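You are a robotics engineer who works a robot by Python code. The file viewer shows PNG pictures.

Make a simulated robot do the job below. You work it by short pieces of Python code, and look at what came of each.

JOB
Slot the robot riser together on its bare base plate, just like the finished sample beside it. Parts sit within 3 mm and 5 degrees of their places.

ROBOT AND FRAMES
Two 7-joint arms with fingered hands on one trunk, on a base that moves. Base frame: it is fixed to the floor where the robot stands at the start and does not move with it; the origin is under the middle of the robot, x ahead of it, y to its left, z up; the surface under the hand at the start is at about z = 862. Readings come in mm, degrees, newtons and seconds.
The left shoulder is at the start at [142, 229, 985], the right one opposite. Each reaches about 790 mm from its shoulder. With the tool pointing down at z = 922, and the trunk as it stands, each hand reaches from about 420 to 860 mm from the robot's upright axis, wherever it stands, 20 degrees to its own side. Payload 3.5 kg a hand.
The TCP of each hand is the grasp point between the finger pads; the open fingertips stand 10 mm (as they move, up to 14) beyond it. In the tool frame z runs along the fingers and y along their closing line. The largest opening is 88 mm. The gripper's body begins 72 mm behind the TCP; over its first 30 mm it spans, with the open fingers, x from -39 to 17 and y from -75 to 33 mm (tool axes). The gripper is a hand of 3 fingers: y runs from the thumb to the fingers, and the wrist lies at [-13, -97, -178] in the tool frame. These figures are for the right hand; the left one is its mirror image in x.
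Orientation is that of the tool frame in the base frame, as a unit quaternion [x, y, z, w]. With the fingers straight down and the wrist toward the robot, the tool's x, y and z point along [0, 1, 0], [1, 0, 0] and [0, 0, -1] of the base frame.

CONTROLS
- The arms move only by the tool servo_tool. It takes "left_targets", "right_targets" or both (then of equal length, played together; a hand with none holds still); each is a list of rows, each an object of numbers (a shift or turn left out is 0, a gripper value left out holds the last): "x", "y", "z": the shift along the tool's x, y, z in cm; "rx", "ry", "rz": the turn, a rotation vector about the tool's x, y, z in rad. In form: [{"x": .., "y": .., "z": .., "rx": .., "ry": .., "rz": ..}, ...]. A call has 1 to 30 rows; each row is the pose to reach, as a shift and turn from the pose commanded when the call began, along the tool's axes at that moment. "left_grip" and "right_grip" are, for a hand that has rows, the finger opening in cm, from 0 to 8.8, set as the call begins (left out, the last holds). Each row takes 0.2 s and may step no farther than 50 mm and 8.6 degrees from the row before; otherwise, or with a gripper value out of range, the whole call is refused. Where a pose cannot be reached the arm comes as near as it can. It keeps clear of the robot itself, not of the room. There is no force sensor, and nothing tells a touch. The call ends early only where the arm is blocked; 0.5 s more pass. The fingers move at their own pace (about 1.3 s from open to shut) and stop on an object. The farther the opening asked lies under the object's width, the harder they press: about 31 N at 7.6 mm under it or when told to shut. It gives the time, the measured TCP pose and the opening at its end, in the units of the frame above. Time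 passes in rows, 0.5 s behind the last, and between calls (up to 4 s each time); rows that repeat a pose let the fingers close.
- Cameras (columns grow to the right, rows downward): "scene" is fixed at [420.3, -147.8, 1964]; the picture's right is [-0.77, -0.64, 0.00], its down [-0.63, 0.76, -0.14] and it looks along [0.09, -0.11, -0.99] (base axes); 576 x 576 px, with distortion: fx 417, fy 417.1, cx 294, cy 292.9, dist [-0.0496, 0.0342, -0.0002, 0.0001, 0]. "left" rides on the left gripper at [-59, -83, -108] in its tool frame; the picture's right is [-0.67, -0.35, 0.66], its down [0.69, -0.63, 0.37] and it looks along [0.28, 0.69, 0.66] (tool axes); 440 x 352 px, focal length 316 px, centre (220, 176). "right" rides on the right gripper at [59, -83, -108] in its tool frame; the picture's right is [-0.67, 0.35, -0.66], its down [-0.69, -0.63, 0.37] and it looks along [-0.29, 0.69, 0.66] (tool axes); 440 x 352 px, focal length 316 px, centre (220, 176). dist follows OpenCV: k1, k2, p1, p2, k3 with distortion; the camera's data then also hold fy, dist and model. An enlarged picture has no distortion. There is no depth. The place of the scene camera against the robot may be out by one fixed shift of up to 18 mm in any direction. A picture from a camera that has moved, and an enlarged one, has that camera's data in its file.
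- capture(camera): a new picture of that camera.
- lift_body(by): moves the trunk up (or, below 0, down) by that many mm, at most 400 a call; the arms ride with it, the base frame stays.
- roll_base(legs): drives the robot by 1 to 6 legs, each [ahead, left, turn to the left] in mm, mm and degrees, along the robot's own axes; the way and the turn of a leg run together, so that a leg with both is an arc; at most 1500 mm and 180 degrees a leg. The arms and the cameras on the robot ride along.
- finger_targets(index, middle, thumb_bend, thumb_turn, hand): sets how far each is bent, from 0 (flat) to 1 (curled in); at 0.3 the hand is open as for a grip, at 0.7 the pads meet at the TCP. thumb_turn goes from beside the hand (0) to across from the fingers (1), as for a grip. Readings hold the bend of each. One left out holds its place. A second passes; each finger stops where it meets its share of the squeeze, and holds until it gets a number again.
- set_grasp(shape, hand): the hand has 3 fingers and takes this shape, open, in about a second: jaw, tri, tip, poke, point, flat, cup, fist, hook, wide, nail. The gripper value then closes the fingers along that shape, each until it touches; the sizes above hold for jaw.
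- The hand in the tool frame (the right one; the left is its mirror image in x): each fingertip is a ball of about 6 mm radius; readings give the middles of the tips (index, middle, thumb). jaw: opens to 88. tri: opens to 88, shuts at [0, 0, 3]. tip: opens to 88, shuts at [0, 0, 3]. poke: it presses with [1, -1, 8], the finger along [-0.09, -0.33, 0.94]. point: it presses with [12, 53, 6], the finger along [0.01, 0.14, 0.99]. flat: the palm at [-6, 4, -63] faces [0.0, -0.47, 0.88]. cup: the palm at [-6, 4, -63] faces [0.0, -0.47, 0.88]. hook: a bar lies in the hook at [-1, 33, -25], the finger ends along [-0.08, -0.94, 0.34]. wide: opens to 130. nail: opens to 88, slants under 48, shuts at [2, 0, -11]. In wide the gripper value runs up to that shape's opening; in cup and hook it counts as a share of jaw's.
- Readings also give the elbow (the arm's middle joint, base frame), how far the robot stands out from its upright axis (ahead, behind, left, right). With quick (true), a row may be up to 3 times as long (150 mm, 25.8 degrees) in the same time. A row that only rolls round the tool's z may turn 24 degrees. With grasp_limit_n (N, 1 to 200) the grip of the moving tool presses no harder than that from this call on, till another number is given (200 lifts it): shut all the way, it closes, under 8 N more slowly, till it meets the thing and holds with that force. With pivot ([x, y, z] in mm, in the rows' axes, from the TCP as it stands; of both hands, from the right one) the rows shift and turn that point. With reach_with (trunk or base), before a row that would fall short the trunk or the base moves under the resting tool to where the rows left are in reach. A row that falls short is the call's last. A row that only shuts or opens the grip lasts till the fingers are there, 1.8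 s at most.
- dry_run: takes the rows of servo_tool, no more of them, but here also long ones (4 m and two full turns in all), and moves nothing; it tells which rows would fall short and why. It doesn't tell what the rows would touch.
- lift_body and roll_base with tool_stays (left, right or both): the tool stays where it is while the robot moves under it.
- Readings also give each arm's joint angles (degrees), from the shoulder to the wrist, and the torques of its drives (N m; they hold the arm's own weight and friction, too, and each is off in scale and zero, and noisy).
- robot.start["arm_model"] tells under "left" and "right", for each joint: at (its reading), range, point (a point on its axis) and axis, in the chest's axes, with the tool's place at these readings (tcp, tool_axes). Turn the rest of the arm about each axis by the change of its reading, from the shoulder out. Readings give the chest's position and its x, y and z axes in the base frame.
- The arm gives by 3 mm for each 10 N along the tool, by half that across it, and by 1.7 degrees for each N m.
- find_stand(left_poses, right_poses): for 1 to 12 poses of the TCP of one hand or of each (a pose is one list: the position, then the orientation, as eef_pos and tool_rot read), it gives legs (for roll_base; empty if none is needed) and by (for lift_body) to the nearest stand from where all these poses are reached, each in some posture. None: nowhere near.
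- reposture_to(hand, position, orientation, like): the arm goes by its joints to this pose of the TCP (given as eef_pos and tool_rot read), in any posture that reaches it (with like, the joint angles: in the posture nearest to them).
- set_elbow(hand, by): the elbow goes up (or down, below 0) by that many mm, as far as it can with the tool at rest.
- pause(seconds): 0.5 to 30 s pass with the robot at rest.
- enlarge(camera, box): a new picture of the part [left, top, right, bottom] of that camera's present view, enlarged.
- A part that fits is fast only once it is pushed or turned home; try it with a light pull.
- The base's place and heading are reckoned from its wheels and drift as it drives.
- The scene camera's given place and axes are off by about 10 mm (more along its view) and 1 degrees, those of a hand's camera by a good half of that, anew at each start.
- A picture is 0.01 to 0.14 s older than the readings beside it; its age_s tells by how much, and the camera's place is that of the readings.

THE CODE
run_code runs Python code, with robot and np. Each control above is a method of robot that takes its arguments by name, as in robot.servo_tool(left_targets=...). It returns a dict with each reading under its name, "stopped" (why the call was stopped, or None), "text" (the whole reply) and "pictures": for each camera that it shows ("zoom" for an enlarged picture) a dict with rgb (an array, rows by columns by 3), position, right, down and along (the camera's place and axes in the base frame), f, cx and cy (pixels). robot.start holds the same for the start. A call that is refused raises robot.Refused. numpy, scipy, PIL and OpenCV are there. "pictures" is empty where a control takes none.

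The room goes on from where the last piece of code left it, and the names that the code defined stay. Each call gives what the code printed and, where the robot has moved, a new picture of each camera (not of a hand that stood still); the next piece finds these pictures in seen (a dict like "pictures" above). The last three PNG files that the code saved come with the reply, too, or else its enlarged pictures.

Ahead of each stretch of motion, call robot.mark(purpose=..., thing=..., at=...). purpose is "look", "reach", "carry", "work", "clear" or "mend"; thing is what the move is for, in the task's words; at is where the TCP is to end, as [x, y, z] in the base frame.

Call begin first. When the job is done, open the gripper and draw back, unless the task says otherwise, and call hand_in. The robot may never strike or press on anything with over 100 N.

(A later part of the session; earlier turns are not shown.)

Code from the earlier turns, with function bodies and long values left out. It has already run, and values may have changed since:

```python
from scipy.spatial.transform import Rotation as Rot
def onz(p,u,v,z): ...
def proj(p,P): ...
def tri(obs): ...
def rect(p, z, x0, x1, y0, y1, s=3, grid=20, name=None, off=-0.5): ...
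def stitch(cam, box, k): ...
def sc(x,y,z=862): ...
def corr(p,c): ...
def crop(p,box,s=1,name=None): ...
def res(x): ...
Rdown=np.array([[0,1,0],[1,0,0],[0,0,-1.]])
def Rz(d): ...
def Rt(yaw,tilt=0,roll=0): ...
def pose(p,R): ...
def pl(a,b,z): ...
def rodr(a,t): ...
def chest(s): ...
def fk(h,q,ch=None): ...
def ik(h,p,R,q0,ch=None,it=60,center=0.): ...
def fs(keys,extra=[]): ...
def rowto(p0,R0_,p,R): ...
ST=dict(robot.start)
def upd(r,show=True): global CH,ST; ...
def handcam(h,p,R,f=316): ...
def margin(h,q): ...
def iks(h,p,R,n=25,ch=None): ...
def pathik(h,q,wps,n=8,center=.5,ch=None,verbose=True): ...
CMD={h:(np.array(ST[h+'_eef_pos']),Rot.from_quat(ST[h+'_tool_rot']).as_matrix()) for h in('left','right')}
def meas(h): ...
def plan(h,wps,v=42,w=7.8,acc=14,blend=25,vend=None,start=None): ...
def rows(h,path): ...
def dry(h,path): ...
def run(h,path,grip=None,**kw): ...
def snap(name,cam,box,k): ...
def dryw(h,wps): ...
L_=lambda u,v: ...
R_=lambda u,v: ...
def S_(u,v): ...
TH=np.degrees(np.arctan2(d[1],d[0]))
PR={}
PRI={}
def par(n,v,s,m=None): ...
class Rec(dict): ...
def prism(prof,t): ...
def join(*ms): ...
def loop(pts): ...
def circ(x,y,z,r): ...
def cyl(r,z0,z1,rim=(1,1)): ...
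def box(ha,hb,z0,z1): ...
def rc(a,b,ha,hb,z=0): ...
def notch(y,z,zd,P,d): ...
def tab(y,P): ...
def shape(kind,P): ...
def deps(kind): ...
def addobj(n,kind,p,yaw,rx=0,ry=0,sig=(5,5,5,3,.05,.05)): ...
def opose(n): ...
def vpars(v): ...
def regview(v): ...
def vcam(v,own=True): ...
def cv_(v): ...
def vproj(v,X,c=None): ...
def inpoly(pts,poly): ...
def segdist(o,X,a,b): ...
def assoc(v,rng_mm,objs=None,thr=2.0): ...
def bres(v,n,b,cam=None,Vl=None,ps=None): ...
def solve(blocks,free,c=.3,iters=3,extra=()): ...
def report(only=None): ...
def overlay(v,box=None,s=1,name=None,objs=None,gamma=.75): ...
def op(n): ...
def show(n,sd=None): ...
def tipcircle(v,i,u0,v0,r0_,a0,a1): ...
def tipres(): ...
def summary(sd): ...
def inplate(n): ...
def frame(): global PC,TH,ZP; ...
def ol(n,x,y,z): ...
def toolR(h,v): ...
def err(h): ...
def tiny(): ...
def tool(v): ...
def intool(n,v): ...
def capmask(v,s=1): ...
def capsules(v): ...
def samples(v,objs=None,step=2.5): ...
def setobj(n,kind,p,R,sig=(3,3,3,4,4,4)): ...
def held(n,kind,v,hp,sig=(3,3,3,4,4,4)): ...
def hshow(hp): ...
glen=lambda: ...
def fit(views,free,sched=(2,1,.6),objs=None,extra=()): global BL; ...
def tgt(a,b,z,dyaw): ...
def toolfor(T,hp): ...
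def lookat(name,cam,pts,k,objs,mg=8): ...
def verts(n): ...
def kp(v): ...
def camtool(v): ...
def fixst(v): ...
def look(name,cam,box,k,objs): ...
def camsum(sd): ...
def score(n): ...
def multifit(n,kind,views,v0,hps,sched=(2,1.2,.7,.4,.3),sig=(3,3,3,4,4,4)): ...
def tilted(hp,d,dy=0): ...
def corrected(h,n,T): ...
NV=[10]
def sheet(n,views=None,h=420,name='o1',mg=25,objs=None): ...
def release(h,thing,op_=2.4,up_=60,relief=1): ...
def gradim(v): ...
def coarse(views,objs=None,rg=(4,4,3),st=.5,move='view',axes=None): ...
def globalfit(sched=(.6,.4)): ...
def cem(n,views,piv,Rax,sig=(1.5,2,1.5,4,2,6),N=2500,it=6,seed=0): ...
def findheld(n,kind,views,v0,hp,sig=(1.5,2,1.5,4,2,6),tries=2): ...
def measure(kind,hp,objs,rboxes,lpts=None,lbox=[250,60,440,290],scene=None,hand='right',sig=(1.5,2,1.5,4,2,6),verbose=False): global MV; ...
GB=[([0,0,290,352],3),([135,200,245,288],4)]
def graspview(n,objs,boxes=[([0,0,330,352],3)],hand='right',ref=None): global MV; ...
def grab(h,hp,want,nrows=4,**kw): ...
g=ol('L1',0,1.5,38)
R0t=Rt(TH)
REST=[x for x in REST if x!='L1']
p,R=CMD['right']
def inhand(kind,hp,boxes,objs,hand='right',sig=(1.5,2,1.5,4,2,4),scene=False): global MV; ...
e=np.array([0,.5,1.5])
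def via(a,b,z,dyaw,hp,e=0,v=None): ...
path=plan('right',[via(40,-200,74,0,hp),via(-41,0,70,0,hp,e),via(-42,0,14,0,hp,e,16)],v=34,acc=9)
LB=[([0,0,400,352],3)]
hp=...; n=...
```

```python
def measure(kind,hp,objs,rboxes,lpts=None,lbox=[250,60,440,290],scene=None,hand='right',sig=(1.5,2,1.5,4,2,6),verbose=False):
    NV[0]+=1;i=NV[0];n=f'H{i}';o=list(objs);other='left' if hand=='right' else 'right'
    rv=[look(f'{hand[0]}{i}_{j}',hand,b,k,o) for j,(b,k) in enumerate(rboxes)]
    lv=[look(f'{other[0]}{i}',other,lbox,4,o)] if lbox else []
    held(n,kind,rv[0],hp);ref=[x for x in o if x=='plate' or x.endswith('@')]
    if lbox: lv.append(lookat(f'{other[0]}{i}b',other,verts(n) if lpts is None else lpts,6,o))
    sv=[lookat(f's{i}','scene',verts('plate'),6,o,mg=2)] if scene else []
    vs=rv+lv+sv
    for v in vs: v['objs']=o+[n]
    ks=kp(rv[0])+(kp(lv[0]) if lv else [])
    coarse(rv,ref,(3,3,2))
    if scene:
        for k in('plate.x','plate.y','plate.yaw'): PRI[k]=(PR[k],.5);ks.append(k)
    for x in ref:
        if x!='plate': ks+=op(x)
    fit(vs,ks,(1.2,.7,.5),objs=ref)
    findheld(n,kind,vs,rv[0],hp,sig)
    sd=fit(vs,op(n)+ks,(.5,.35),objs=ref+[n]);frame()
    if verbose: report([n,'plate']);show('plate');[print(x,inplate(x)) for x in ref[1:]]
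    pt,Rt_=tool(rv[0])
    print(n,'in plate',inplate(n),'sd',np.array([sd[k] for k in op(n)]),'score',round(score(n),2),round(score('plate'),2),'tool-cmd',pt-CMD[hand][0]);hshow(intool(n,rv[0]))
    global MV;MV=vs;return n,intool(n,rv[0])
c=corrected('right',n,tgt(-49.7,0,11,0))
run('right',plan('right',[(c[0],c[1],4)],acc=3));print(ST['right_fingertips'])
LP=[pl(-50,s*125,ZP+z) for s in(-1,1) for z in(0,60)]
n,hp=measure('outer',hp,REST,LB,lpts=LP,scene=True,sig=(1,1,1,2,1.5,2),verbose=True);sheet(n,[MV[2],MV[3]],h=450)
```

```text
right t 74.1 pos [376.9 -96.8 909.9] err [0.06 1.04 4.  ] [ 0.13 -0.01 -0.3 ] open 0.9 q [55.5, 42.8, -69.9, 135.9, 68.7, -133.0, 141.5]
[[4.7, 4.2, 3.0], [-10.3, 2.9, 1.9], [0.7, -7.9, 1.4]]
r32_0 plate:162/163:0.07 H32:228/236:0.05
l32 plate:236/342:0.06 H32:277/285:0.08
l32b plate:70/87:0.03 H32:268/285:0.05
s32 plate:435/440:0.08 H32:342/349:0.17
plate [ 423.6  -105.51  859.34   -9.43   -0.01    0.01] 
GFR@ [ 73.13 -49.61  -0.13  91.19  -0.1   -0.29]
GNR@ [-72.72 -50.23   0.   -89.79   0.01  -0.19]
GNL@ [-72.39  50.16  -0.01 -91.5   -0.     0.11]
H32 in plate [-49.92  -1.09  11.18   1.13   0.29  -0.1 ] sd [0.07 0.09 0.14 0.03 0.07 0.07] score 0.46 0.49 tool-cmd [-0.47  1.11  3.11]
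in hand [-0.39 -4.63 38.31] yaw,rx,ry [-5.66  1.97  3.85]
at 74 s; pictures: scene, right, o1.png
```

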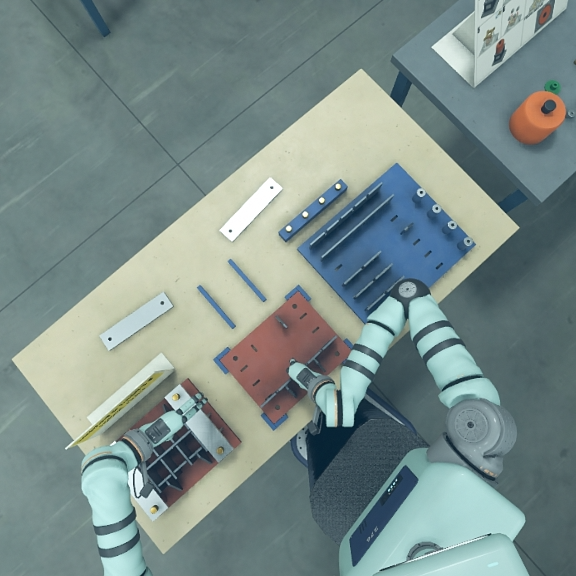

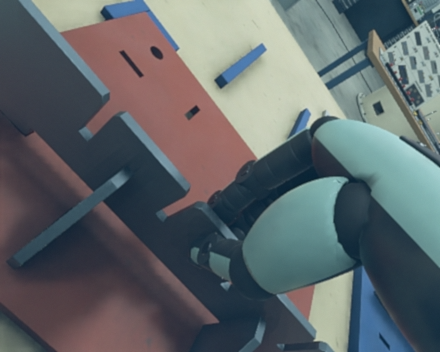

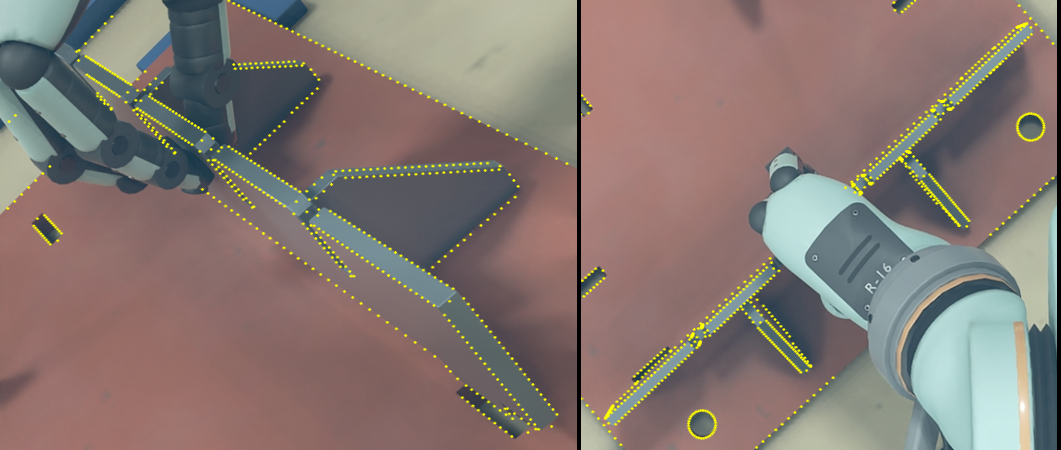

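```python
def acquire(kind,hp,objs,rboxes,lpts=None,lbox=[250,60,440,290],scene=None,hand='right'):
    NV[0]+=1;i=NV[0];n=f'H{i}';o=list(objs);other='left' if hand=='right' else 'right'
    rv=[look(f'{hand[0]}{i}_{j}',hand,b,k,o) for j,(b,k) in enumerate(rboxes)]
    lv=[look(f'{other[0]}{i}',other,lbox,4,o)] if lbox else []
    held(n,kind,rv[0],hp)
    if lbox: lv.append(lookat(f'{other[0]}{i}b',other,verts(n) if lpts is None else lpts,6,o))
    sv=[lookat(f's{i}','scene',verts('plate'),6,o,mg=2)] if scene else []
    for v in rv+lv+sv: v['objs']=o+[n]
    global MV;MV=rv+lv+sv;return n
def process(n,kind,hp,sig=(1.5,2,1.5,4,2,6),verbose=False,hand='right'):
    vs=MV;rv=[v for v in vs if v['cam']==hand];lv=[v for v in vs if v['cam'] not in(hand,'scene')];scene=any(v['cam']=='scene' for v in vs)
    ref=[x for x in vs[0]['objs'] if x=='plate' or x.endswith('@')];ks=kp(rv[0])+(kp(lv[0]) if lv else [])
    for k in ks: PR[k]=0
    held(n,kind,rv[0],hp);coarse(rv,ref,(3,3,2));held(n,kind,rv[0],hp)
    if lv: coarse(lv[:1],ref,(3,3,3))
    fit(rv+lv,ks,(1.5,.8),objs=ref)
    if scene:
        for k in('plate.x','plate.y','plate.yaw'): PRI[k]=(PR[k],.5);ks.append(k)
    for x in ref:
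        if x!='plate': ks+=op(x)
    fit(vs,ks,(.8,.5),objs=ref)
    findheld(n,kind,vs,rv[0],hp,sig)
    sd=fit(vs,op(n)+ks,(.5,.35),objs=ref+[n]);frame()
    if verbose: report([n,'plate']);show('plate');[print(x,inplate(x)) for x in ref[1:]]
    pt,Rt_=tool(rv[0]);ps=[round(len(b['r'])/b['nall'],2) for v,m,b in BL if m=='plate']
    print(n,'in plate',inplate(n),'sd',np.array([sd[k] for k in op(n)]),'score',round(score(n),2),round(score('plate'),2),ps,'tool-cmd',pt-CMD[hand][0]);hshow(intool(n,rv[0]))
    return n,intool(n,rv[0])
def measure(kind,hp,objs,rboxes,lpts=None,lbox=[250,60,440,290],scene=None,hand='right',sig=(1.5,2,1.5,4,2,6),verbose=False):
    n=acquire(kind,hp,objs,rboxes,lpts,lbox,scene,hand);return process(n,kind,hp,sig,verbose,hand)
def pts_in_plate(n,L):
    p0,R0=opose('plate');return np.array([R0.T@(ol(n,*x)-p0) for x in L])
TABS=[(0,105,-8),(0,-105,-8)]
n,hp=process(n,'outer',hp,sig=(1,1,1,2,1.5,2),verbose=True);print(pts_in_plate(n,TABS))
c=corrected('right',n,tgt(-50,0,10,0))
run('right',plan('right',[(c[0],c[1],3)],acc=3));print(ST['right_fingertips'])
n,hp=measure('outer',hp,REST,LB,lpts=LP,scene=True,sig=(1,1,1,2,1.5,2));print(pts_in_plate(n,TABS));sheet(n,[MV[2],MV[3]],h=400)
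```

```text
r32_0 plate:161/162:0.06 H32:230/237:0.07
l32 plate:349/350:0.03 H32:281/283:0.06
l32b plate:88/89:0.04 H32:278/283:0.03
s32 plate:437/441:0.10 H32:343/349:0.13
plate [ 423.63 -105.5   859.34   -9.44   -0.01    0.01] 
GFR@ [ 72.83 -49.74  -0.13  91.35  -0.11  -0.24]
GNR@ [-72.82 -50.29   0.02 -89.49  -0.02  -0.24]
GNL@ [-72.74  50.06   0.04 -91.39  -0.14  -0.  ]
H32 in plate [-50.09  -1.13  11.15   1.15   0.27   0.1 ] sd [0.06 0.09 0.1  0.03 0.06 0.06] score 0.53 0.63 [0.99, 1.0, 0.99, 0.99] tool-cmd [-0.47  1.09  3.1 ]
in hand [-0.37 -4.78 38.31] yaw,rx,ry [-5.67  1.95  4.06]
[[ -52.21  103.89    3.64]
 [ -48.   -106.07    2.67]]
right t 75.1 pos [376.4 -94.4 908.4] err [-0.69  2.23  3.65] [ 0.04 -0.05 -0.13] open 0.9 q [55.6, 41.8, -70.0, 135.4, 69.9, -135.1, 143.5]
[[4.7, 4.2, 3.0], [-10.3, 2.9, 1.9], [0.7, -7.9, 1.4]]
H33 in plate [-49.84   0.08  10.63  -0.98  -0.37   0.07] sd [0.06 0.09 0.1  0.03 0.06 0.06] score 0.55 0.64 [0.99, 0.99, 0.98, 0.99] tool-cmd [-0.27  1.61  3.67]
in hand [-0.83 -4.88 38.26] yaw,rx,ry [-6.85  1.42  4.23]
[[ -48.06  105.01    1.95]
 [ -51.65 -104.95    3.31]]
at 75 s; pictures: scene, o1.png
```

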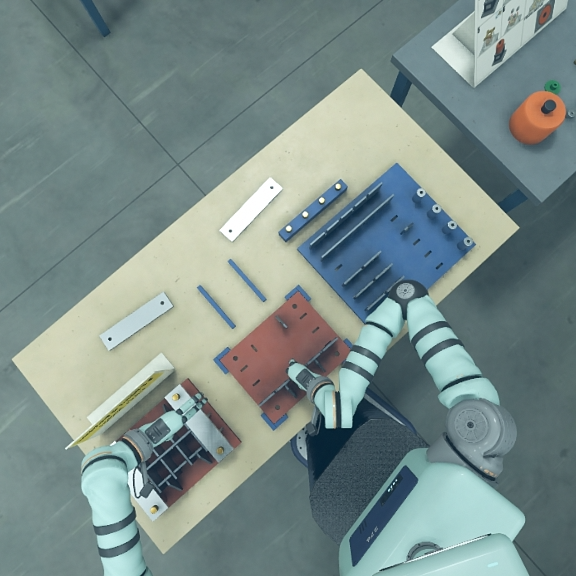

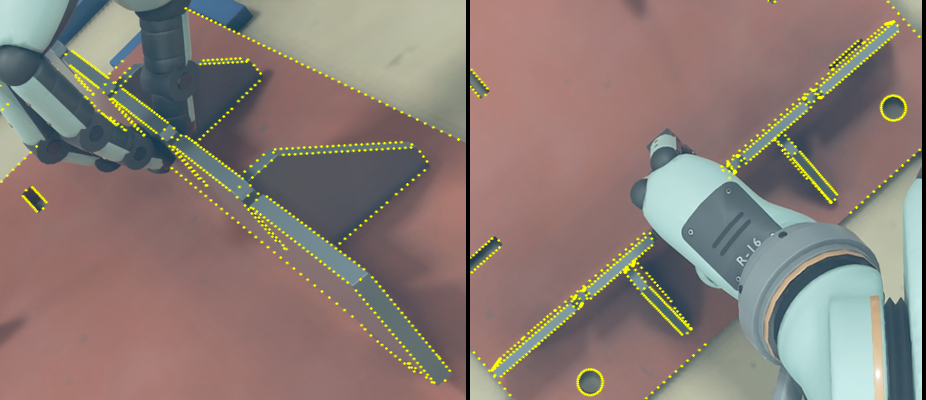

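```python
def quick(kind,hp,box=[0,0,220,176],k=2,hand='right'):
    NV[0]+=1;n2=f'H{NV[0]}';v=look('tmp',hand,box,k,[n2]);b=findheld(n2,kind,[v],v,hp,sig=(.5,.5,.5,1.5,1,1.5),tries=1);print(ST['clock'],round(b[0],2),end=' ');hshow(intool(n2,v))
quick('outer',hp,[0,0,220,350])
for i in range(3):
    upd(robot.pause(seconds=.5));quick('outer',hp,[0,0,220,350])
tiny()
```

```text
75.1 0.75 in hand [-0.78 -4.61 38.39] yaw,rx,ry [-6.75  1.57  3.94]
75.6 0.75 in hand [-0.73 -4.61 38.4 ] yaw,rx,ry [-6.59  1.67  3.97]
76.1 0.75 in hand [-0.99 -4.72 38.33] yaw,rx,ry [-5.88  1.61  4.01]
76.6 0.75 in hand [-0.98 -4.7  38.35] yaw,rx,ry [-5.9   1.62  4.02]
at 77 s; pictures: scene, none.png
```

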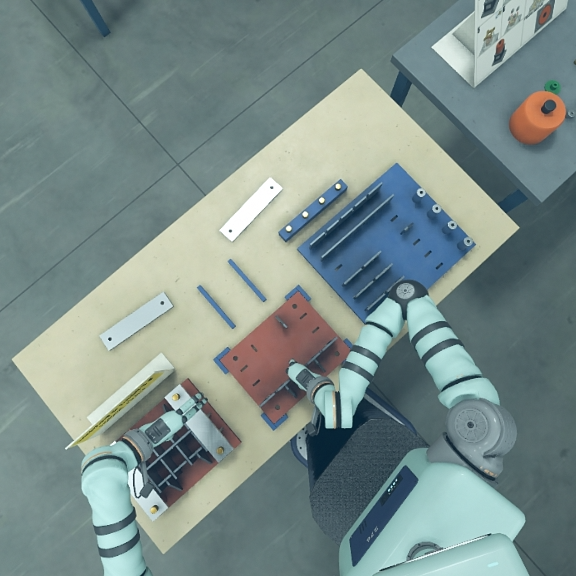

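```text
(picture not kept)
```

```python
n,hp=measure('outer',hp,REST,LB,lpts=LP,scene=True,sig=(1,1,1,2,1.5,2));tb=pts_in_plate(n,TABS);print(tb)
if np.abs(tb[:,0]+50).max()<.5:
    path=[corrected('right',n,tgt(-50,0,z,0)) for z in(9,7,5)]
    run('right',path);print(ST['right_fingertips'])
    n,hp=measure('outer',hp,REST,LB,lpts=LP,scene=True,sig=(1,1,1,2,1.5,2));tb=pts_in_plate(n,TABS);print(tb)
sheet(n,[MV[2],MV[3]],h=400)
```

```text
H38 in plate [-50.07   0.04  10.51  -0.08  -0.32   0.16] sd [0.06 0.09 0.1  0.03 0.06 0.06] score 0.56 0.64 [0.99, 0.99, 0.99, 0.99] tool-cmd [-0.41  1.77  3.54]
in hand [-1.01 -4.95 38.26] yaw,rx,ry [-5.97  1.52  4.28]
[[ -49.94  105.      1.92]
 [ -50.24 -105.      3.1 ]]
right t 77.6 pos [377.7 -95.1 901.1] err [0.68 1.75 1.85] [-0.02 -0.09 -0.12] open 0.9 q [54.7, 41.8, -70.8, 135.0, 67.0, -133.3, 142.4]
[[4.7, 4.2, 3.0], [-10.3, 2.9, 1.9], [0.7, -7.9, 1.4]]
H39 in plate [-49.88   0.26   4.14  -0.06  -0.07  -0.11] sd [0.06 0.09 0.1  0.03 0.06 0.07] score 0.55 0.62 [0.99, 0.98, 0.92, 0.99] tool-cmd [-0.31  2.05  2.69]
in hand [-1.11 -4.96 38.25] yaw,rx,ry [-5.92  1.39  4.29]
[[ -49.75  105.26   -3.98]
 [ -49.97 -104.74   -3.74]]
at 78 s; pictures: scene, right, o1.png
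```

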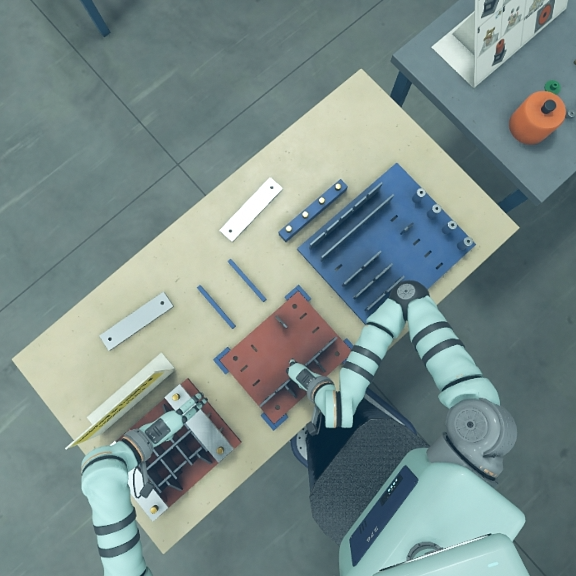

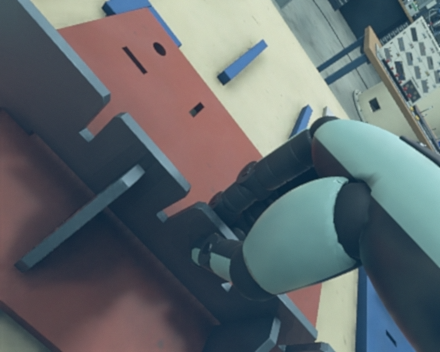

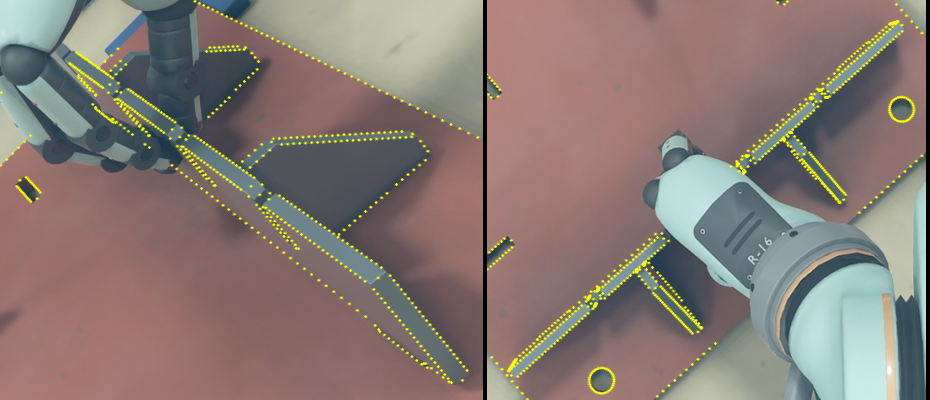

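```python
robot.mark(purpose='work',thing='outer long rib (press home)',at=(CMD['right'][0]-[0,0,5]).tolist())
run('right',[corrected('right',n,tgt(-50,0,z,0)) for z in(2,0,-1.5)])
n,hp=measure('outer',hp,REST,LB,lpts=LP,scene=True,sig=(1,1,1,2,1.5,2));print(pts_in_plate(n,TABS));tiny()
```

```text
right t 78.4 pos [375.8 -97.  897.1] err [-1.11  0.14  3.5 ] [-0.02 -0.27 -0.18] open 0.9 q [54.3, 42.0, -71.2, 134.6, 65.6, -132.1, 141.5]
H40 in plate [-49.85  -0.42   0.12  -0.05   0.     0.27] sd [0.07 0.09 0.1  0.03 0.06 0.07] score 0.54 0.63 [0.99, 0.98, 0.97, 0.99] tool-cmd [-0.04  1.61  4.11]
in hand [-1.07 -5.21 38.03] yaw,rx,ry [-5.95  1.49  4.69]
[[ -49.8   104.58   -7.88]
 [ -49.97 -105.42   -7.88]]
at 78 s; pictures: scene, right, none.png
```

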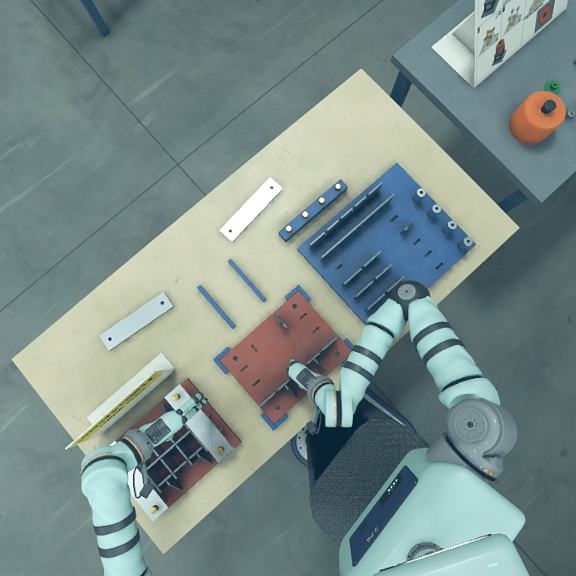

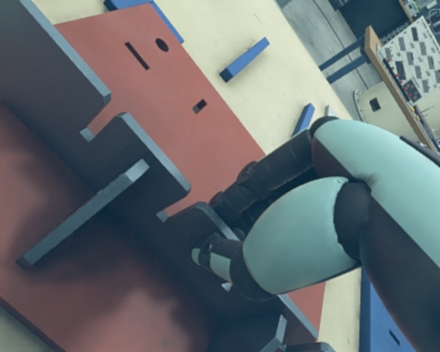

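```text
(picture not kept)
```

```python
setobj('LN@','outer',*tgt(-49.9,-.4,0,-.05),sig=(.5,.5,.1,.3,.05,.5));REST+=['LN@']
release('right','outer long rib',up_=45)
g=ol('G1',0,7,25);e=np.array([-.8,.5,2.]);R0t=Rt(TH)
robot.mark(purpose='reach',thing='gusset',at=g.tolist())
path=plan('right',[([400,-300,968],R0t),(g-e+[0,0,62],R0t),(g-e+[0,0,25],R0t,25),(g-e,R0t,14)])
if dry('right',path):
    run('right',path);print(ST['right_elbow']);hp=graspview('G1',REST);tiny()
```

```text
right t 80.1 pos [375.9 -96.5 942.8] err [-1.01  0.64  3.2 ] [ 0.14 -0.27 -0.17] open 26.7 q [60.2, 43.2, -67.0, 138.9, 81.1, -141.3, 149.5]
dry 17 every row is in reach
right t 84.5 pos [ 385.3 -573.7  886.4] err [-1.8   0.84  2.01] [ 0.22 -0.26 -0.2 ] open 26.7 q [10.8, 107.5, -47.6, 98.9, 84.6, -12.1, 32.5]
[72.0, -531.9, 1255.9]
view corr [-1.41 -0.26 -0.45 -0.08  0.03  0.03] n 395 med 0.06 score 0.55
tool-cmd [-1.14 -0.03  2.53] [ 0.12 -0.04 -0.08]
in hand [-6.48  0.27 25.52] yaw,rx,ry [ 0.14 -0.13 -0.01]
at 84 s; pictures: scene, right, none.png
```

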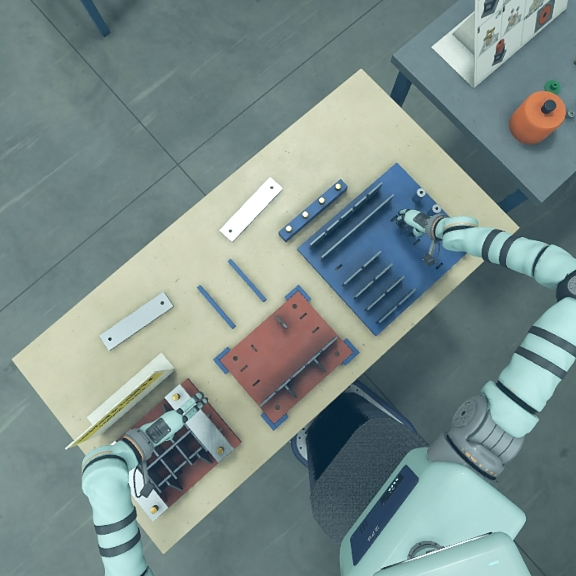

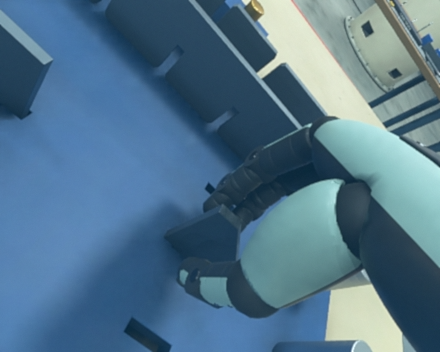

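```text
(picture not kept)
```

```python
hp=grab('right',hp,[-7.2,0,25],nrows=5)
REST=[x for x in REST if x!='G1']
hp=(np.array([-7.2,-2,25.3]),Rdown@Rot.from_euler('ZXY',[-5,0,4.5],degrees=True).as_matrix())
T=tgt(72.5,50,0,90);pt,Rp=toolfor(T,hp);p,R=CMD['right'];e=np.array([.3,0,3])
robot.mark(purpose='carry',thing='gusset',at=pt.tolist())
path=plan('right',[(p+[0,0,16],R,9),(p+[0,0,55],R,25),(p+[10,40,88],Rt(TH+8)),(pt+[-12,-45,80],Rp),(pt-e+[0,0,40],Rp,30),(pt-e+[0,0,13],Rp,20)],blend=18)
if dry('right',path):
    run('right',path);print(ST['right_fingertips'],ST['right_elbow'])
    n,hp=measure('gusset',hp,REST,GB);sheet(n,[MV[1],MV[3]],h=300)
```

```text
right t 86.6 pos [ 386.6 -573.   885.3] err [-0.88  0.87  1.43] [ 0.21 -0.42 -0.2 ] open 0.1 q [10.7, 107.3, -47.6, 98.8, 84.1, -12.1, 32.8]
[[4.9, 2.7, 4.5], [-10.0, 3.1, 3.1], [0.6, -8.2, 1.4]]
dry 21 every row is in reach
right t 91.8 pos [497.4 -68.  898.7] err [ 1.74 -0.5   4.05] [-0.11 -0.24 -0.03] open 0.1 q [57.4, 42.6, -52.8, 88.5, 110.7, -68.6, -23.9]
[[4.8, 2.6, 2.3], [-8.7, 2.7, 2.1], [0.6, -8.2, 1.4]] [289.6, -380.9, 1075.8]
H42 in plate [73.2  47.42 14.85 95.9  -0.74  0.9 ] sd [0.09 0.09 0.09 0.24 0.14 0.19] score 0.45 0.7 [1.0, 1.0, 0.99, 0.97] tool-cmd [0.84 0.14 3.98]
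in hand [-7.02 -4.66 24.26] yaw,rx,ry [0.85 0.01 5.17]
at 92 s; pictures: scene, right, o1.png
```

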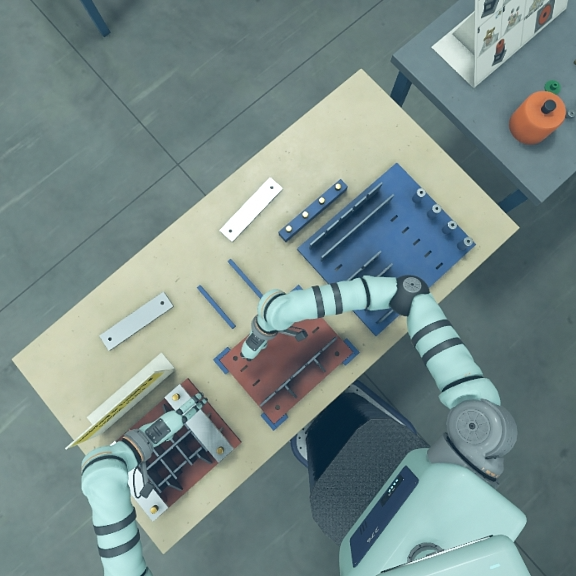

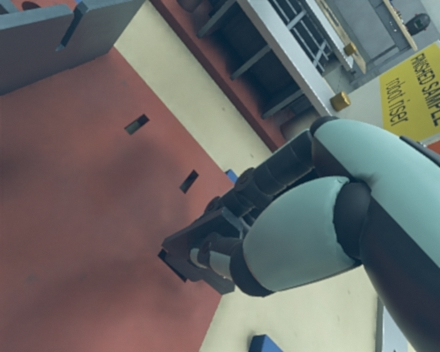

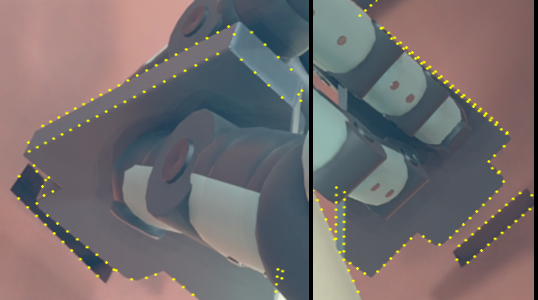

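```python
c=corrected('right',n,tgt(72.6,50,10,90))
run('right',plan('right',[(c[0],c[1],12)],acc=8));print(ST['right_fingertips'])
n,hp=measure('gusset',hp,REST,GB,sig=(1,1.5,1,4,1.5,4));sheet(n,[MV[1],MV[3]],h=300)
```

```text
right t 92.9 pos [497.3 -65.5 892.6] err [ 1.22 -1.08  2.66] [ 0.23 -0.02  0.05] open 0.1 q [56.0, 43.0, -53.0, 90.2, 106.0, -64.2, -18.3]
[[4.8, 2.6, 2.3], [-8.7, 2.7, 2.1], [0.6, -8.2, 1.4]]
H43 in plate [72.88 49.56  9.26 90.03  0.39 -0.1 ] sd [0.08 0.09 0.1  0.25 0.14 0.19] score 0.55 0.69 [1.0, 1.0, 0.99, 0.95] tool-cmd [ 1.17 -0.59  3.33]
in hand [-7.09 -4.65 24.31] yaw,rx,ry [0.84 0.03 5.21]
at 93 s; pictures: scene, right, o1.png
```

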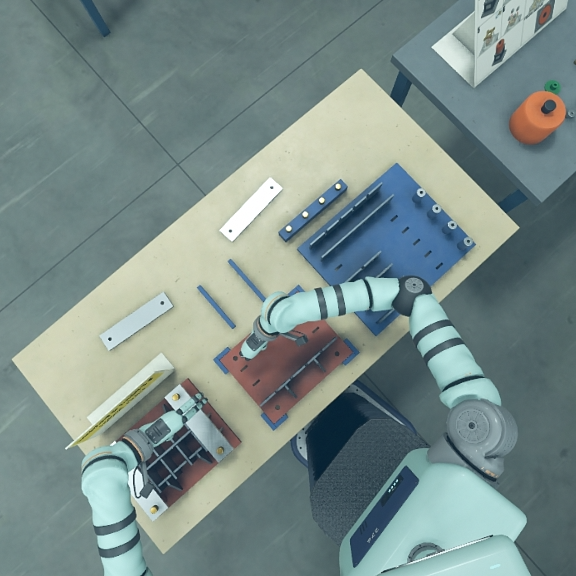

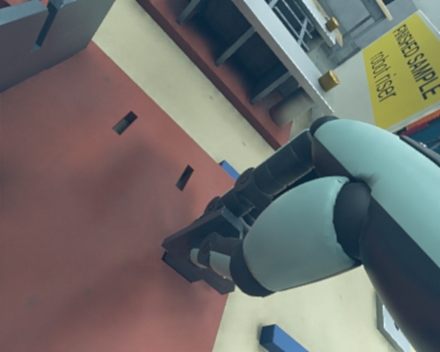

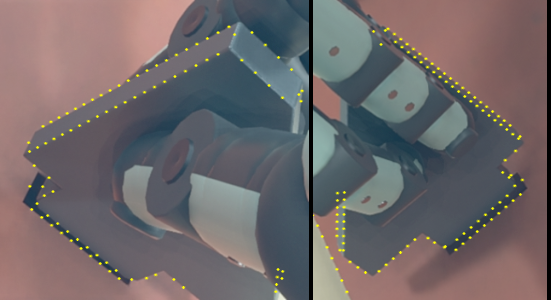

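```python
run('right',[corrected('right',n,tgt(72.6,50.1,z,90)) for z in(9.3,8.8,7,4.5)])
n,hp=measure('gusset',hp,REST,GB,sig=(1,1,1,2,1.5,3))
if inplate(n)[2]<6.8:
    robot.mark(purpose='work',thing='gusset (press home)',at=(CMD['right'][0]-[0,0,6]).tolist())
    run('right',[corrected('right',n,tgt(72.7,50,z,90)) for z in(2.5,0,-1.3)])
    n,hp=measure('gusset',hp,REST,GB,sig=(1,1,1,2,1.5,3))
sheet(n,[MV[1],MV[3]],h=300)
```

```text
right t 94.1 pos [496.3 -63.6 886.6] err [0.54 0.18 1.48] [ 0.14  0.03 -0.05] open 0.1 q [55.4, 42.7, -53.2, 90.4, 104.6, -63.3, -18.5]
H44 in plate [72.   50.49  3.85 89.99 -0.77  0.38] sd [0.09 0.12 0.12 0.29 0.14 0.24] score 0.54 0.7 [0.99, 1.0, 0.99, 1.0] tool-cmd [0.3  0.13 2.66]
in hand [-7.39 -4.85 24.27] yaw,rx,ry [ 0.88 -0.6   5.67]
right t 94.8 pos [497.3 -63.4 883.2] err [0.67 1.17 3.11] [ 0.12 -0.37  0.07] open 0.1 q [55.1, 42.3, -53.0, 89.4, 105.3, -63.3, -19.5]
H45 in plate [72.24 50.43  0.34 89.74  0.24  0.62] sd [0.09 0.12 0.11 0.29 0.15 0.26] score 0.55 0.7 [0.98, 1.0, 0.99, 1.0] tool-cmd [0.29 0.88 4.31]
in hand [-6.98 -5.15 24.3 ] yaw,rx,ry [ 0.56 -0.11  6.2 ]
at 95 s; pictures: scene, right, o1.png
```

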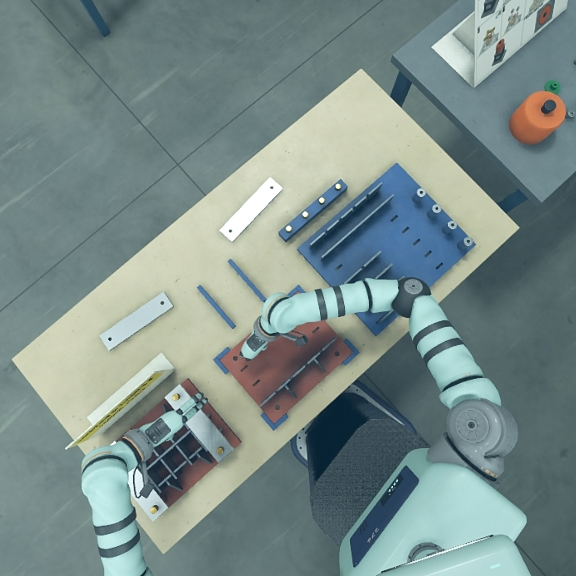

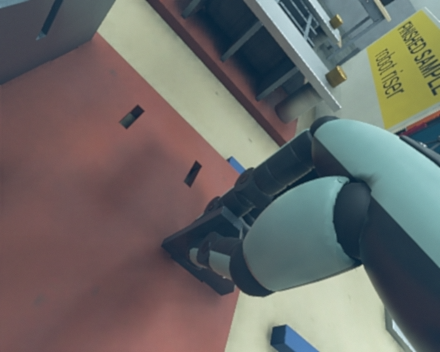

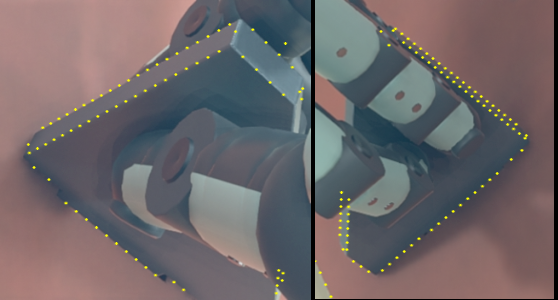

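```python
setobj('GFL@','gusset',*tgt(72.3,50.4,0,89.8),sig=(.5,.5,.1,1.5,.2,.5));REST+=['GFL@']
release('right','gusset',up_=62)
g=ol('L3',0,1,37);e=np.array([-1.2,0,3.]);R0t=Rt(TH)
robot.mark(purpose='reach',thing='outer long rib',at=g.tolist())
path=plan('right',[([510,-280,972],Rt(TH+45)),(g-e+[0,0,50],R0t),(g-e+[0,0,20],R0t,25),(g-e,R0t,14)])
if dry('right',path):
    run('right',path);print(ST['right_elbow']);hp=graspview('L3',REST);tiny()
```

```text
right t 96.6 pos [497.9 -63.5 946.5] err [1.27 1.07 3.41] [ 0.12 -0.37  0.07] open 25.0 q [60.7, 46.2, -51.9, 94.5, 109.7, -67.5, -12.2]
dry 17 every row is in reach
right t 101.2 pos [ 537.1 -497.1  897.8] err [0.04 1.35 2.57] [ 0.13 -0.34 -0.36] open 25.0 q [39.4, 80.8, -47.7, 84.2, 79.0, -46.8, 44.6]
[159.4, -517.8, 1159.0]
view corr [-0.41 -1.21 -0.97  0.02  0.01  0.08] n 533 med 0.07 score 0.64
tool-cmd [0.15 0.79 2.9 ] [ 0.18 -0.11 -0.16]
in hand [-2.12 -1.11 36.89] yaw,rx,ry [ 0.22 -0.18 -0.13]
at 101 s; pictures: scene, right, none.png
```

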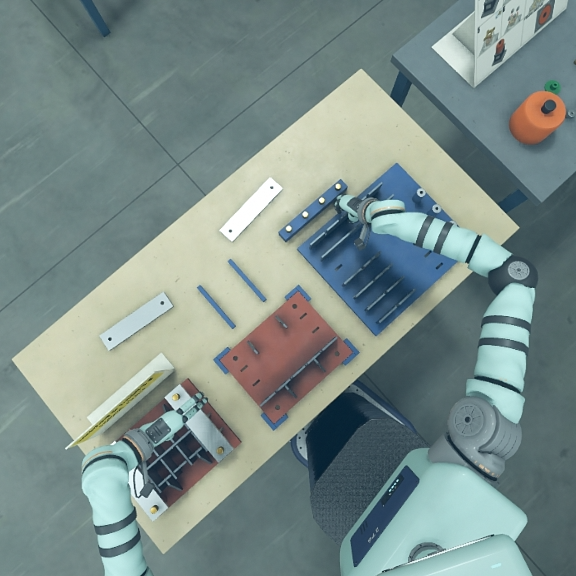

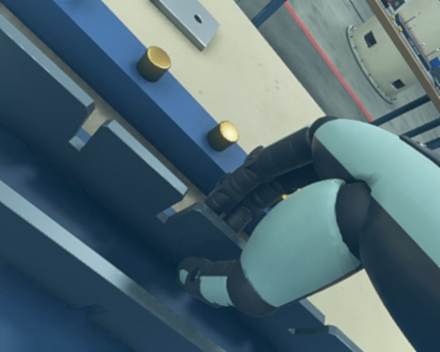

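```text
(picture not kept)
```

```python
hp=grab('right',hp,[-1,-1,37],nrows=6)
REST=[x for x in REST if x!='L3'];p,R=CMD['right']
robot.mark(purpose='carry',thing='outer long rib',at=pl(50,0,ZP+37).tolist())
hp=(np.array([-.8,-4.6,37.8]),Rdown@Rot.from_euler('ZXY',[-3,1,4],degrees=True).as_matrix());e=np.array([0,1,2.5])
path=plan('right',[(p+[0,0,14],R,8),(p+[0,0,76],R,22),via(90,-180,80,0,hp),via(33,0,76,0,hp,e),via(35,0,20,0,hp,e,18)],v=34,acc=9,blend=15)
LP=[pl(45,s*125,ZP+z) for s in(-1,1) for z in(0,65)]
if dry('right',path):
    run('right',path);print(ST['right_fingertips'],ST['right_elbow'])
    n,hp=measure('outer',hp,REST,LB,lpts=LP,scene=True,sig=(1.5,2,1.5,4,2,4));print(pts_in_plate(n,TABS));sheet(n,[MV[2],MV[3]],h=400)
```

```text
right t 102.9 pos [ 536.  -498.8  899.2] err [-0.77  0.74  3.87] [ 0.22 -0.26 -0.36] open 0.0 q [39.3, 81.1, -47.6, 84.2, 79.1, -46.7, 44.4]
[[5.1, 3.2, 4.6], [-7.0, 4.8, 3.5], [1.3, -6.4, 2.5]]
dry 22 every row is in reach
right t 108.3 pos [ 459.3 -110.   919.3] err [-0.97  0.89  4.47] [ 0.23  0.03 -0.24] open 0.0 q [61.8, 46.0, -67.2, 122.4, 65.4, -114.8, 127.9]
[[5.9, 2.6, 4.4], [-8.0, 4.9, 2.8], [1.3, -6.4, 2.5]] [296.0, -386.2, 1091.2]
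H47 in plate [34.12  2.13 20.42  4.95  0.78  0.15] sd [0.06 0.15 0.13 0.03 0.07 0.06] score 0.5 0.64 [1.0, 0.99, 0.98, 1.0] tool-cmd [-1.26  1.62  3.4 ]
in hand [ 0.8  -3.91 38.3 ] yaw,rx,ry [1.96 1.94 3.8 ]
[[  25.04  106.84   13.85]
 [  43.14 -102.36   11.  ]]
at 108 s; pictures: scene, right, o1.png
```

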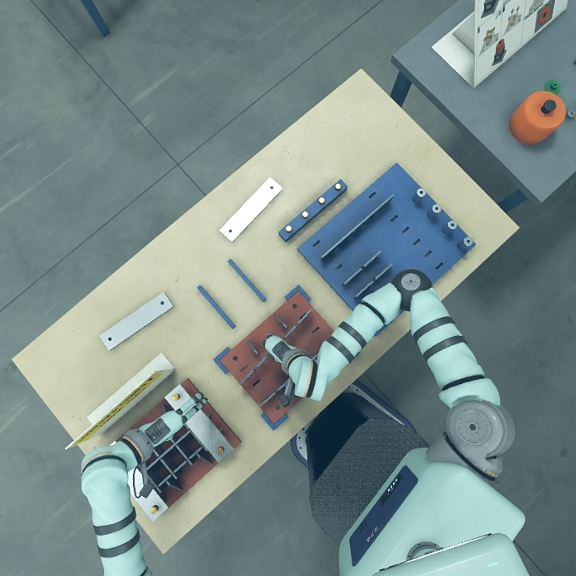

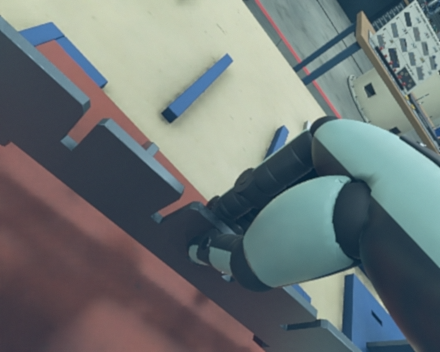

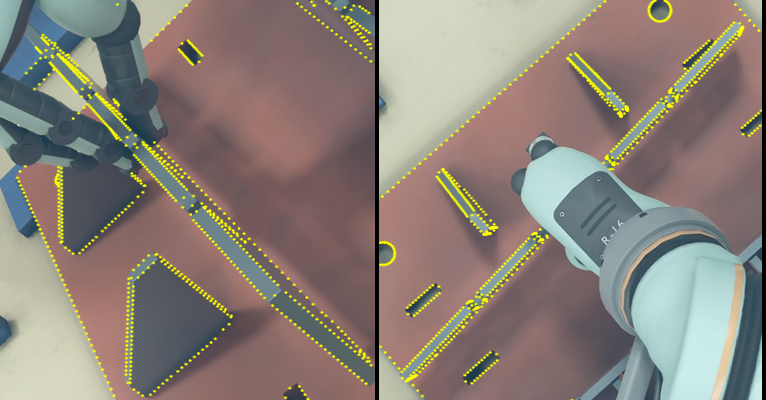

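```python
c1=corrected('right',n,tgt(45,0,14,0));c=corrected('right',n,tgt(49.6,-.2,10.8,0))
run('right',plan('right',[(c1[0],c1[1],9),(c[0],c[1],3)],acc=4,blend=3)+[c]);print(ST['right_fingertips'])
LP=[pl(50,s*130,ZP+z) for s in(-1,1) for z in(0,60)]
n,hp=measure('outer',hp,REST,LB,lpts=LP,scene=True,sig=(1,1,1,3,1.5,2));tb=pts_in_plate(n,TABS);print(tb);tiny()
```

```text
right t 110.1 pos [ 475.1 -113.7  907.2] err [0.13 1.77 1.96] [ 0.03 -0.08 -0.12] open 0.0 q [61.7, 44.0, -67.5, 117.7, 65.4, -116.8, 130.8]
[[5.9, 2.6, 4.4], [-8.0, 4.9, 2.8], [1.3, -6.4, 2.5]]
H48 in plate [50.83 -1.23 10.19 -0.43  0.1  -0.12] sd [0.07 0.2  0.16 0.03 0.08 0.07] score 0.52 0.62 [0.93, 0.99, 0.99, 1.0] tool-cmd [-0.08  0.39  2.76]
in hand [ 0.99 -3.97 38.29] yaw,rx,ry [1.52 2.04 3.78]
[[  51.63  103.78    2.37]
 [  50.07 -106.22    2.  ]]
at 110 s; pictures: scene, right, none.png
```

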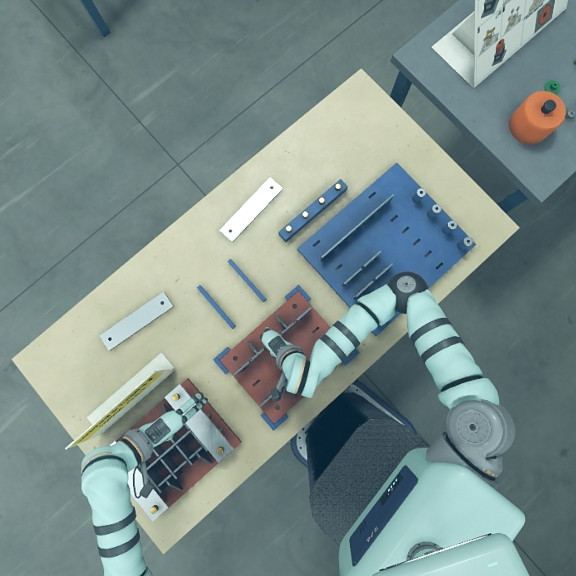

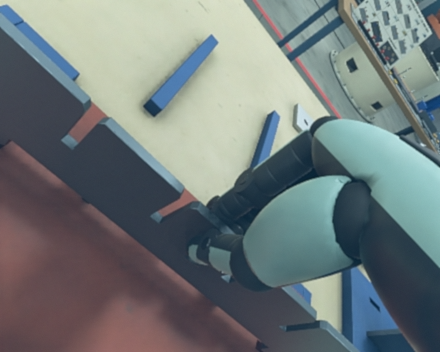

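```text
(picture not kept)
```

```python
c=corrected('right',n,tgt(50,-.2,9.8,0))
run('right',[c,c]);print(ST['right_fingertips'])
n,hp=measure('outer',hp,REST,LB,lpts=LP,scene=True,sig=(1,1,1,2,1.5,2));tb=pts_in_plate(n,TABS);print(tb)
if np.abs(tb[:,0]-50).max()<.5:
    run('right',[corrected('right',n,tgt(50,-.2,z,0)) for z in(8.5,6.5,4.5)])
    n,hp=measure('outer',hp,REST,LB,lpts=LP,scene=True,sig=(1,1,1,2,1.5,2));tb=pts_in_plate(n,TABS);print(tb)
tiny()
```

```text
right t 110.5 pos [ 475.1 -113.1  908.4] err [0.7  1.15 3.55] [ 0.25 -0.22 -0.06] open 0.0 q [61.8, 43.9, -67.5, 117.6, 65.2, -116.3, 130.2]
[[5.9, 2.6, 4.4], [-8.0, 4.9, 2.8], [1.3, -6.4, 2.5]]
H49 in plate [50.81  0.2  10.07 -0.58  0.03 -0.15] sd [0.07 0.16 0.15 0.03 0.08 0.07] score 0.53 0.62 [1.0, 0.99, 1.0, 1.0] tool-cmd [0.64 0.61 3.07]
in hand [ 0.96 -3.93 38.32] yaw,rx,ry [0.88 1.89 3.77]
[[  51.89  105.19    2.13]
 [  49.77 -104.79    2.01]]
at 111 s; pictures: scene, none.png
```

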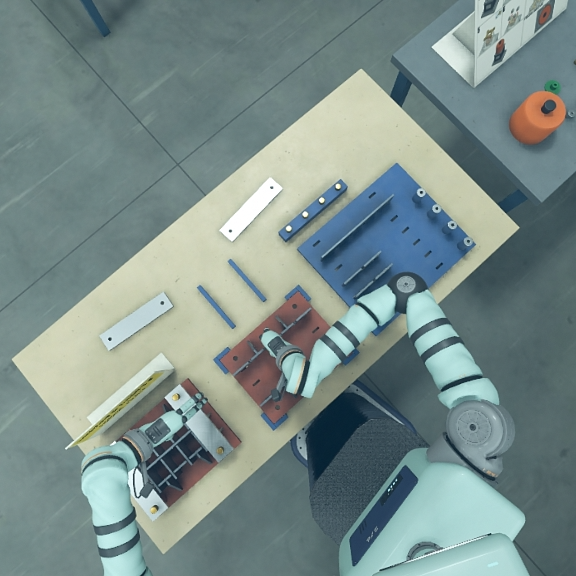

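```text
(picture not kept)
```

```python
c=corrected('right',n,tgt(50,-.1,9.5,0.1))
run('right',[c,c]);print(ST['right_fingertips'])
n,hp=measure('outer',hp,REST,LB,lpts=LP,scene=True,sig=(1,1,1,2,1.5,2));tb=pts_in_plate(n,TABS);print(tb)
if np.abs(tb[:,0]-50).max()<.5:
    run('right',[corrected('right',n,tgt(50,-.2,z,0)) for z in(8.5,6.5,4.5)])
    n,hp=measure('outer',hp,REST,LB,lpts=LP,scene=True,sig=(1,1,1,2,1.5,2));tb=pts_in_plate(n,TABS);print(tb)
tiny()
```

```text
right t 111.1 pos [ 472.7 -114.   908.9] err [-0.96  0.4   4.63] [-0.2   0.   -0.35] open 0.0 q [61.8, 44.2, -67.5, 117.8, 65.7, -116.3, 129.6]
[[5.9, 2.6, 4.4], [-8.2, 3.8, 3.4], [1.3, -6.4, 2.5]]
H50 in plate [48.95 -1.51  9.95 -0.56 -0.73  0.09] sd [0.07 0.17 0.14 0.03 0.07 0.07] score 0.53 0.63 [1.0, 1.0, 0.99, 1.0] tool-cmd [-0.45 -0.18  3.56]
in hand [ 0.78 -3.84 38.39] yaw,rx,ry [0.38 1.51 3.62]
[[  49.96  103.38    0.62]
 [  47.92 -106.6     3.28]]
at 111 s; pictures: scene, none.png
```

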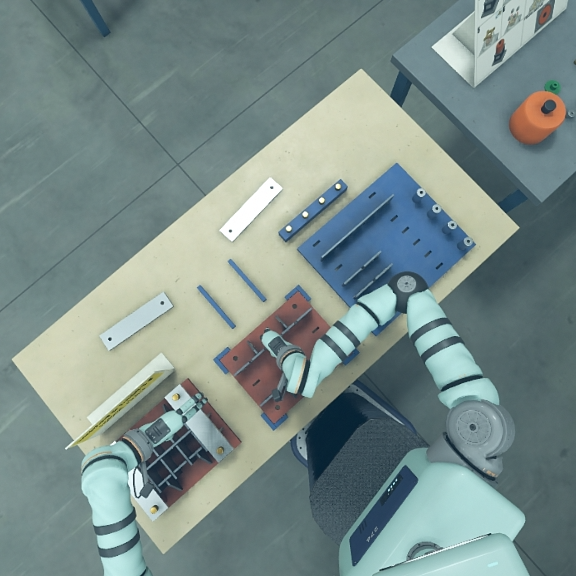

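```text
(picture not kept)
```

```python
def shifted(h,d,dyaw=0,drx=0,piv=None):
    p,R=CMD[h];R0=opose('plate')[1];D=R0@Rot.from_euler('ZX',[dyaw,drx],degrees=True).as_matrix()@R0.T;piv=p if piv is None else piv
    return piv+D@(p-piv)+R0@np.array(d,float),D@R
run('right',[shifted('right',[.1,1.0,-1.2]),shifted('right',[.1,1.2,-2.8])]);print(ST['right_fingertips'])
n,hp=measure('outer',hp,REST,LB,lpts=LP,scene=True,sig=(1,1,1,2,1.5,2));tb=pts_in_plate(n,TABS);print(tb);tiny()
```

```text
right t 111.8 pos [ 473.6 -113.3  904.8] err [-0.35 -0.07  3.33] [-0.2   0.   -0.35] open 0.0 q [61.6, 43.8, -67.7, 117.3, 65.1, -115.9, 129.3]
[[5.9, 2.6, 4.4], [-8.2, 5.3, 3.0], [1.3, -6.4, 2.5]]
H51 in plate [50.04 -0.4   7.13  0.15 -0.28  0.17] sd [0.07 0.14 0.14 0.03 0.07 0.07] score 0.52 0.61 [1.0, 1.0, 0.99, 1.0] tool-cmd [ 0.45 -0.39  3.56]
in hand [ 0.75 -3.83 38.4 ] yaw,rx,ry [1.07 2.   3.72]
[[  49.74  104.56   -1.38]
 [  50.29 -105.44   -0.35]]
at 112 s; pictures: scene, none.png
```

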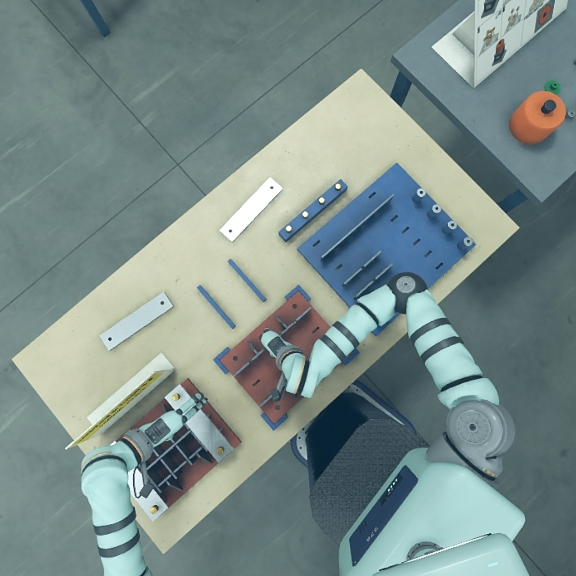

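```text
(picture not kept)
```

```python
robot.mark(purpose='work',thing='outer long rib (press home)',at=(CMD['right'][0]-[0,0,8]).tolist())
run('right',[shifted('right',[0,0,-z],drx=.2) for z in(1.5,4,6.5,8.6)]);print(ST['right_fingertips'])
n,hp=measure('outer',hp,REST,LB,lpts=LP,scene=True,sig=(1,1,1,2,1.5,2),verbose=True);tb=pts_in_plate(n,TABS);print(tb);tiny()
```

```text
right t 112.8 pos [ 473.  -112.3  897.1] err [-0.95  0.93  4.23] [ 0.05 -0.33 -0.33] open 0.0 q [60.7, 43.6, -68.2, 117.0, 62.9, -114.7, 129.2]
[[5.9, 2.6, 4.4], [-8.2, 5.3, 3.0], [1.3, -6.4, 2.5]]
r52_0 plate:39/39:0.03 H52:251/251:0.05
l52 plate:318/319:0.03 H52:232/239:0.09
l52b plate:108/109:0.05 H52:228/239:0.06
s52 plate:320/320:0.10 H52:333/337:0.12
plate [ 423.6  -105.5   859.34   -9.44   -0.01    0.01] 
GFR@ [ 72.83 -49.79  -0.11  91.17  -0.12  -0.23]
GNR@ [-72.79 -50.12   0.01 -88.98  -0.02  -0.05]
GNL@ [-72.76  50.02  -0.   -90.91  -0.01  -0.11]
LN@ [-49.9   -0.55   0.01  -0.05   0.    -0.09]
GFL@ [72.78 50.19  0.03 90.44 -0.03  0.13]
H52 in plate [49.76  0.13  0.13  0.02 -0.01 -0.35] sd [0.08 0.14 0.13 0.03 0.07 0.08] score 0.5 0.61 [1.0, 1.0, 0.99, 1.0] tool-cmd [-0.02  0.04  4.9 ]
in hand [ 0.69 -3.75 38.15] yaw,rx,ry [1.01 1.92 3.53]
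[[  49.78  105.13   -7.89]
 [  49.84 -104.87   -7.86]]
at 113 s; pictures: scene, right, none.png
```

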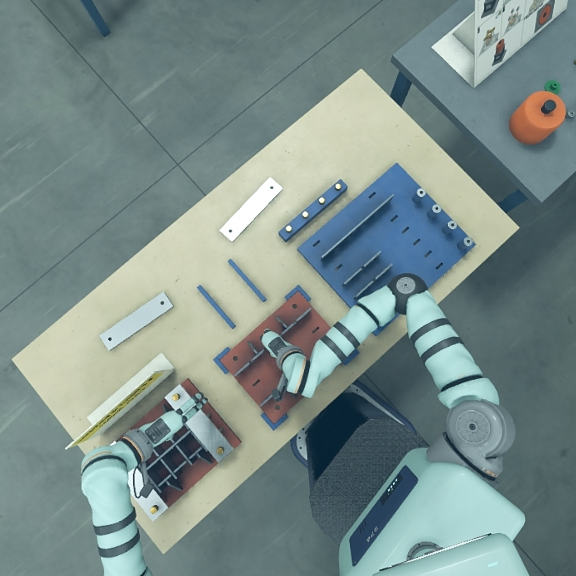

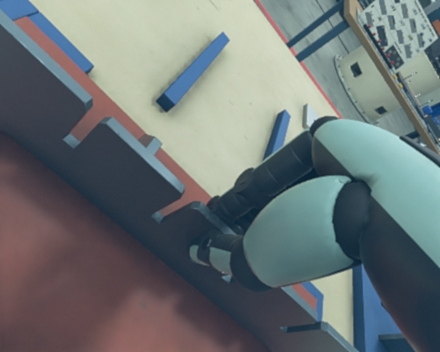

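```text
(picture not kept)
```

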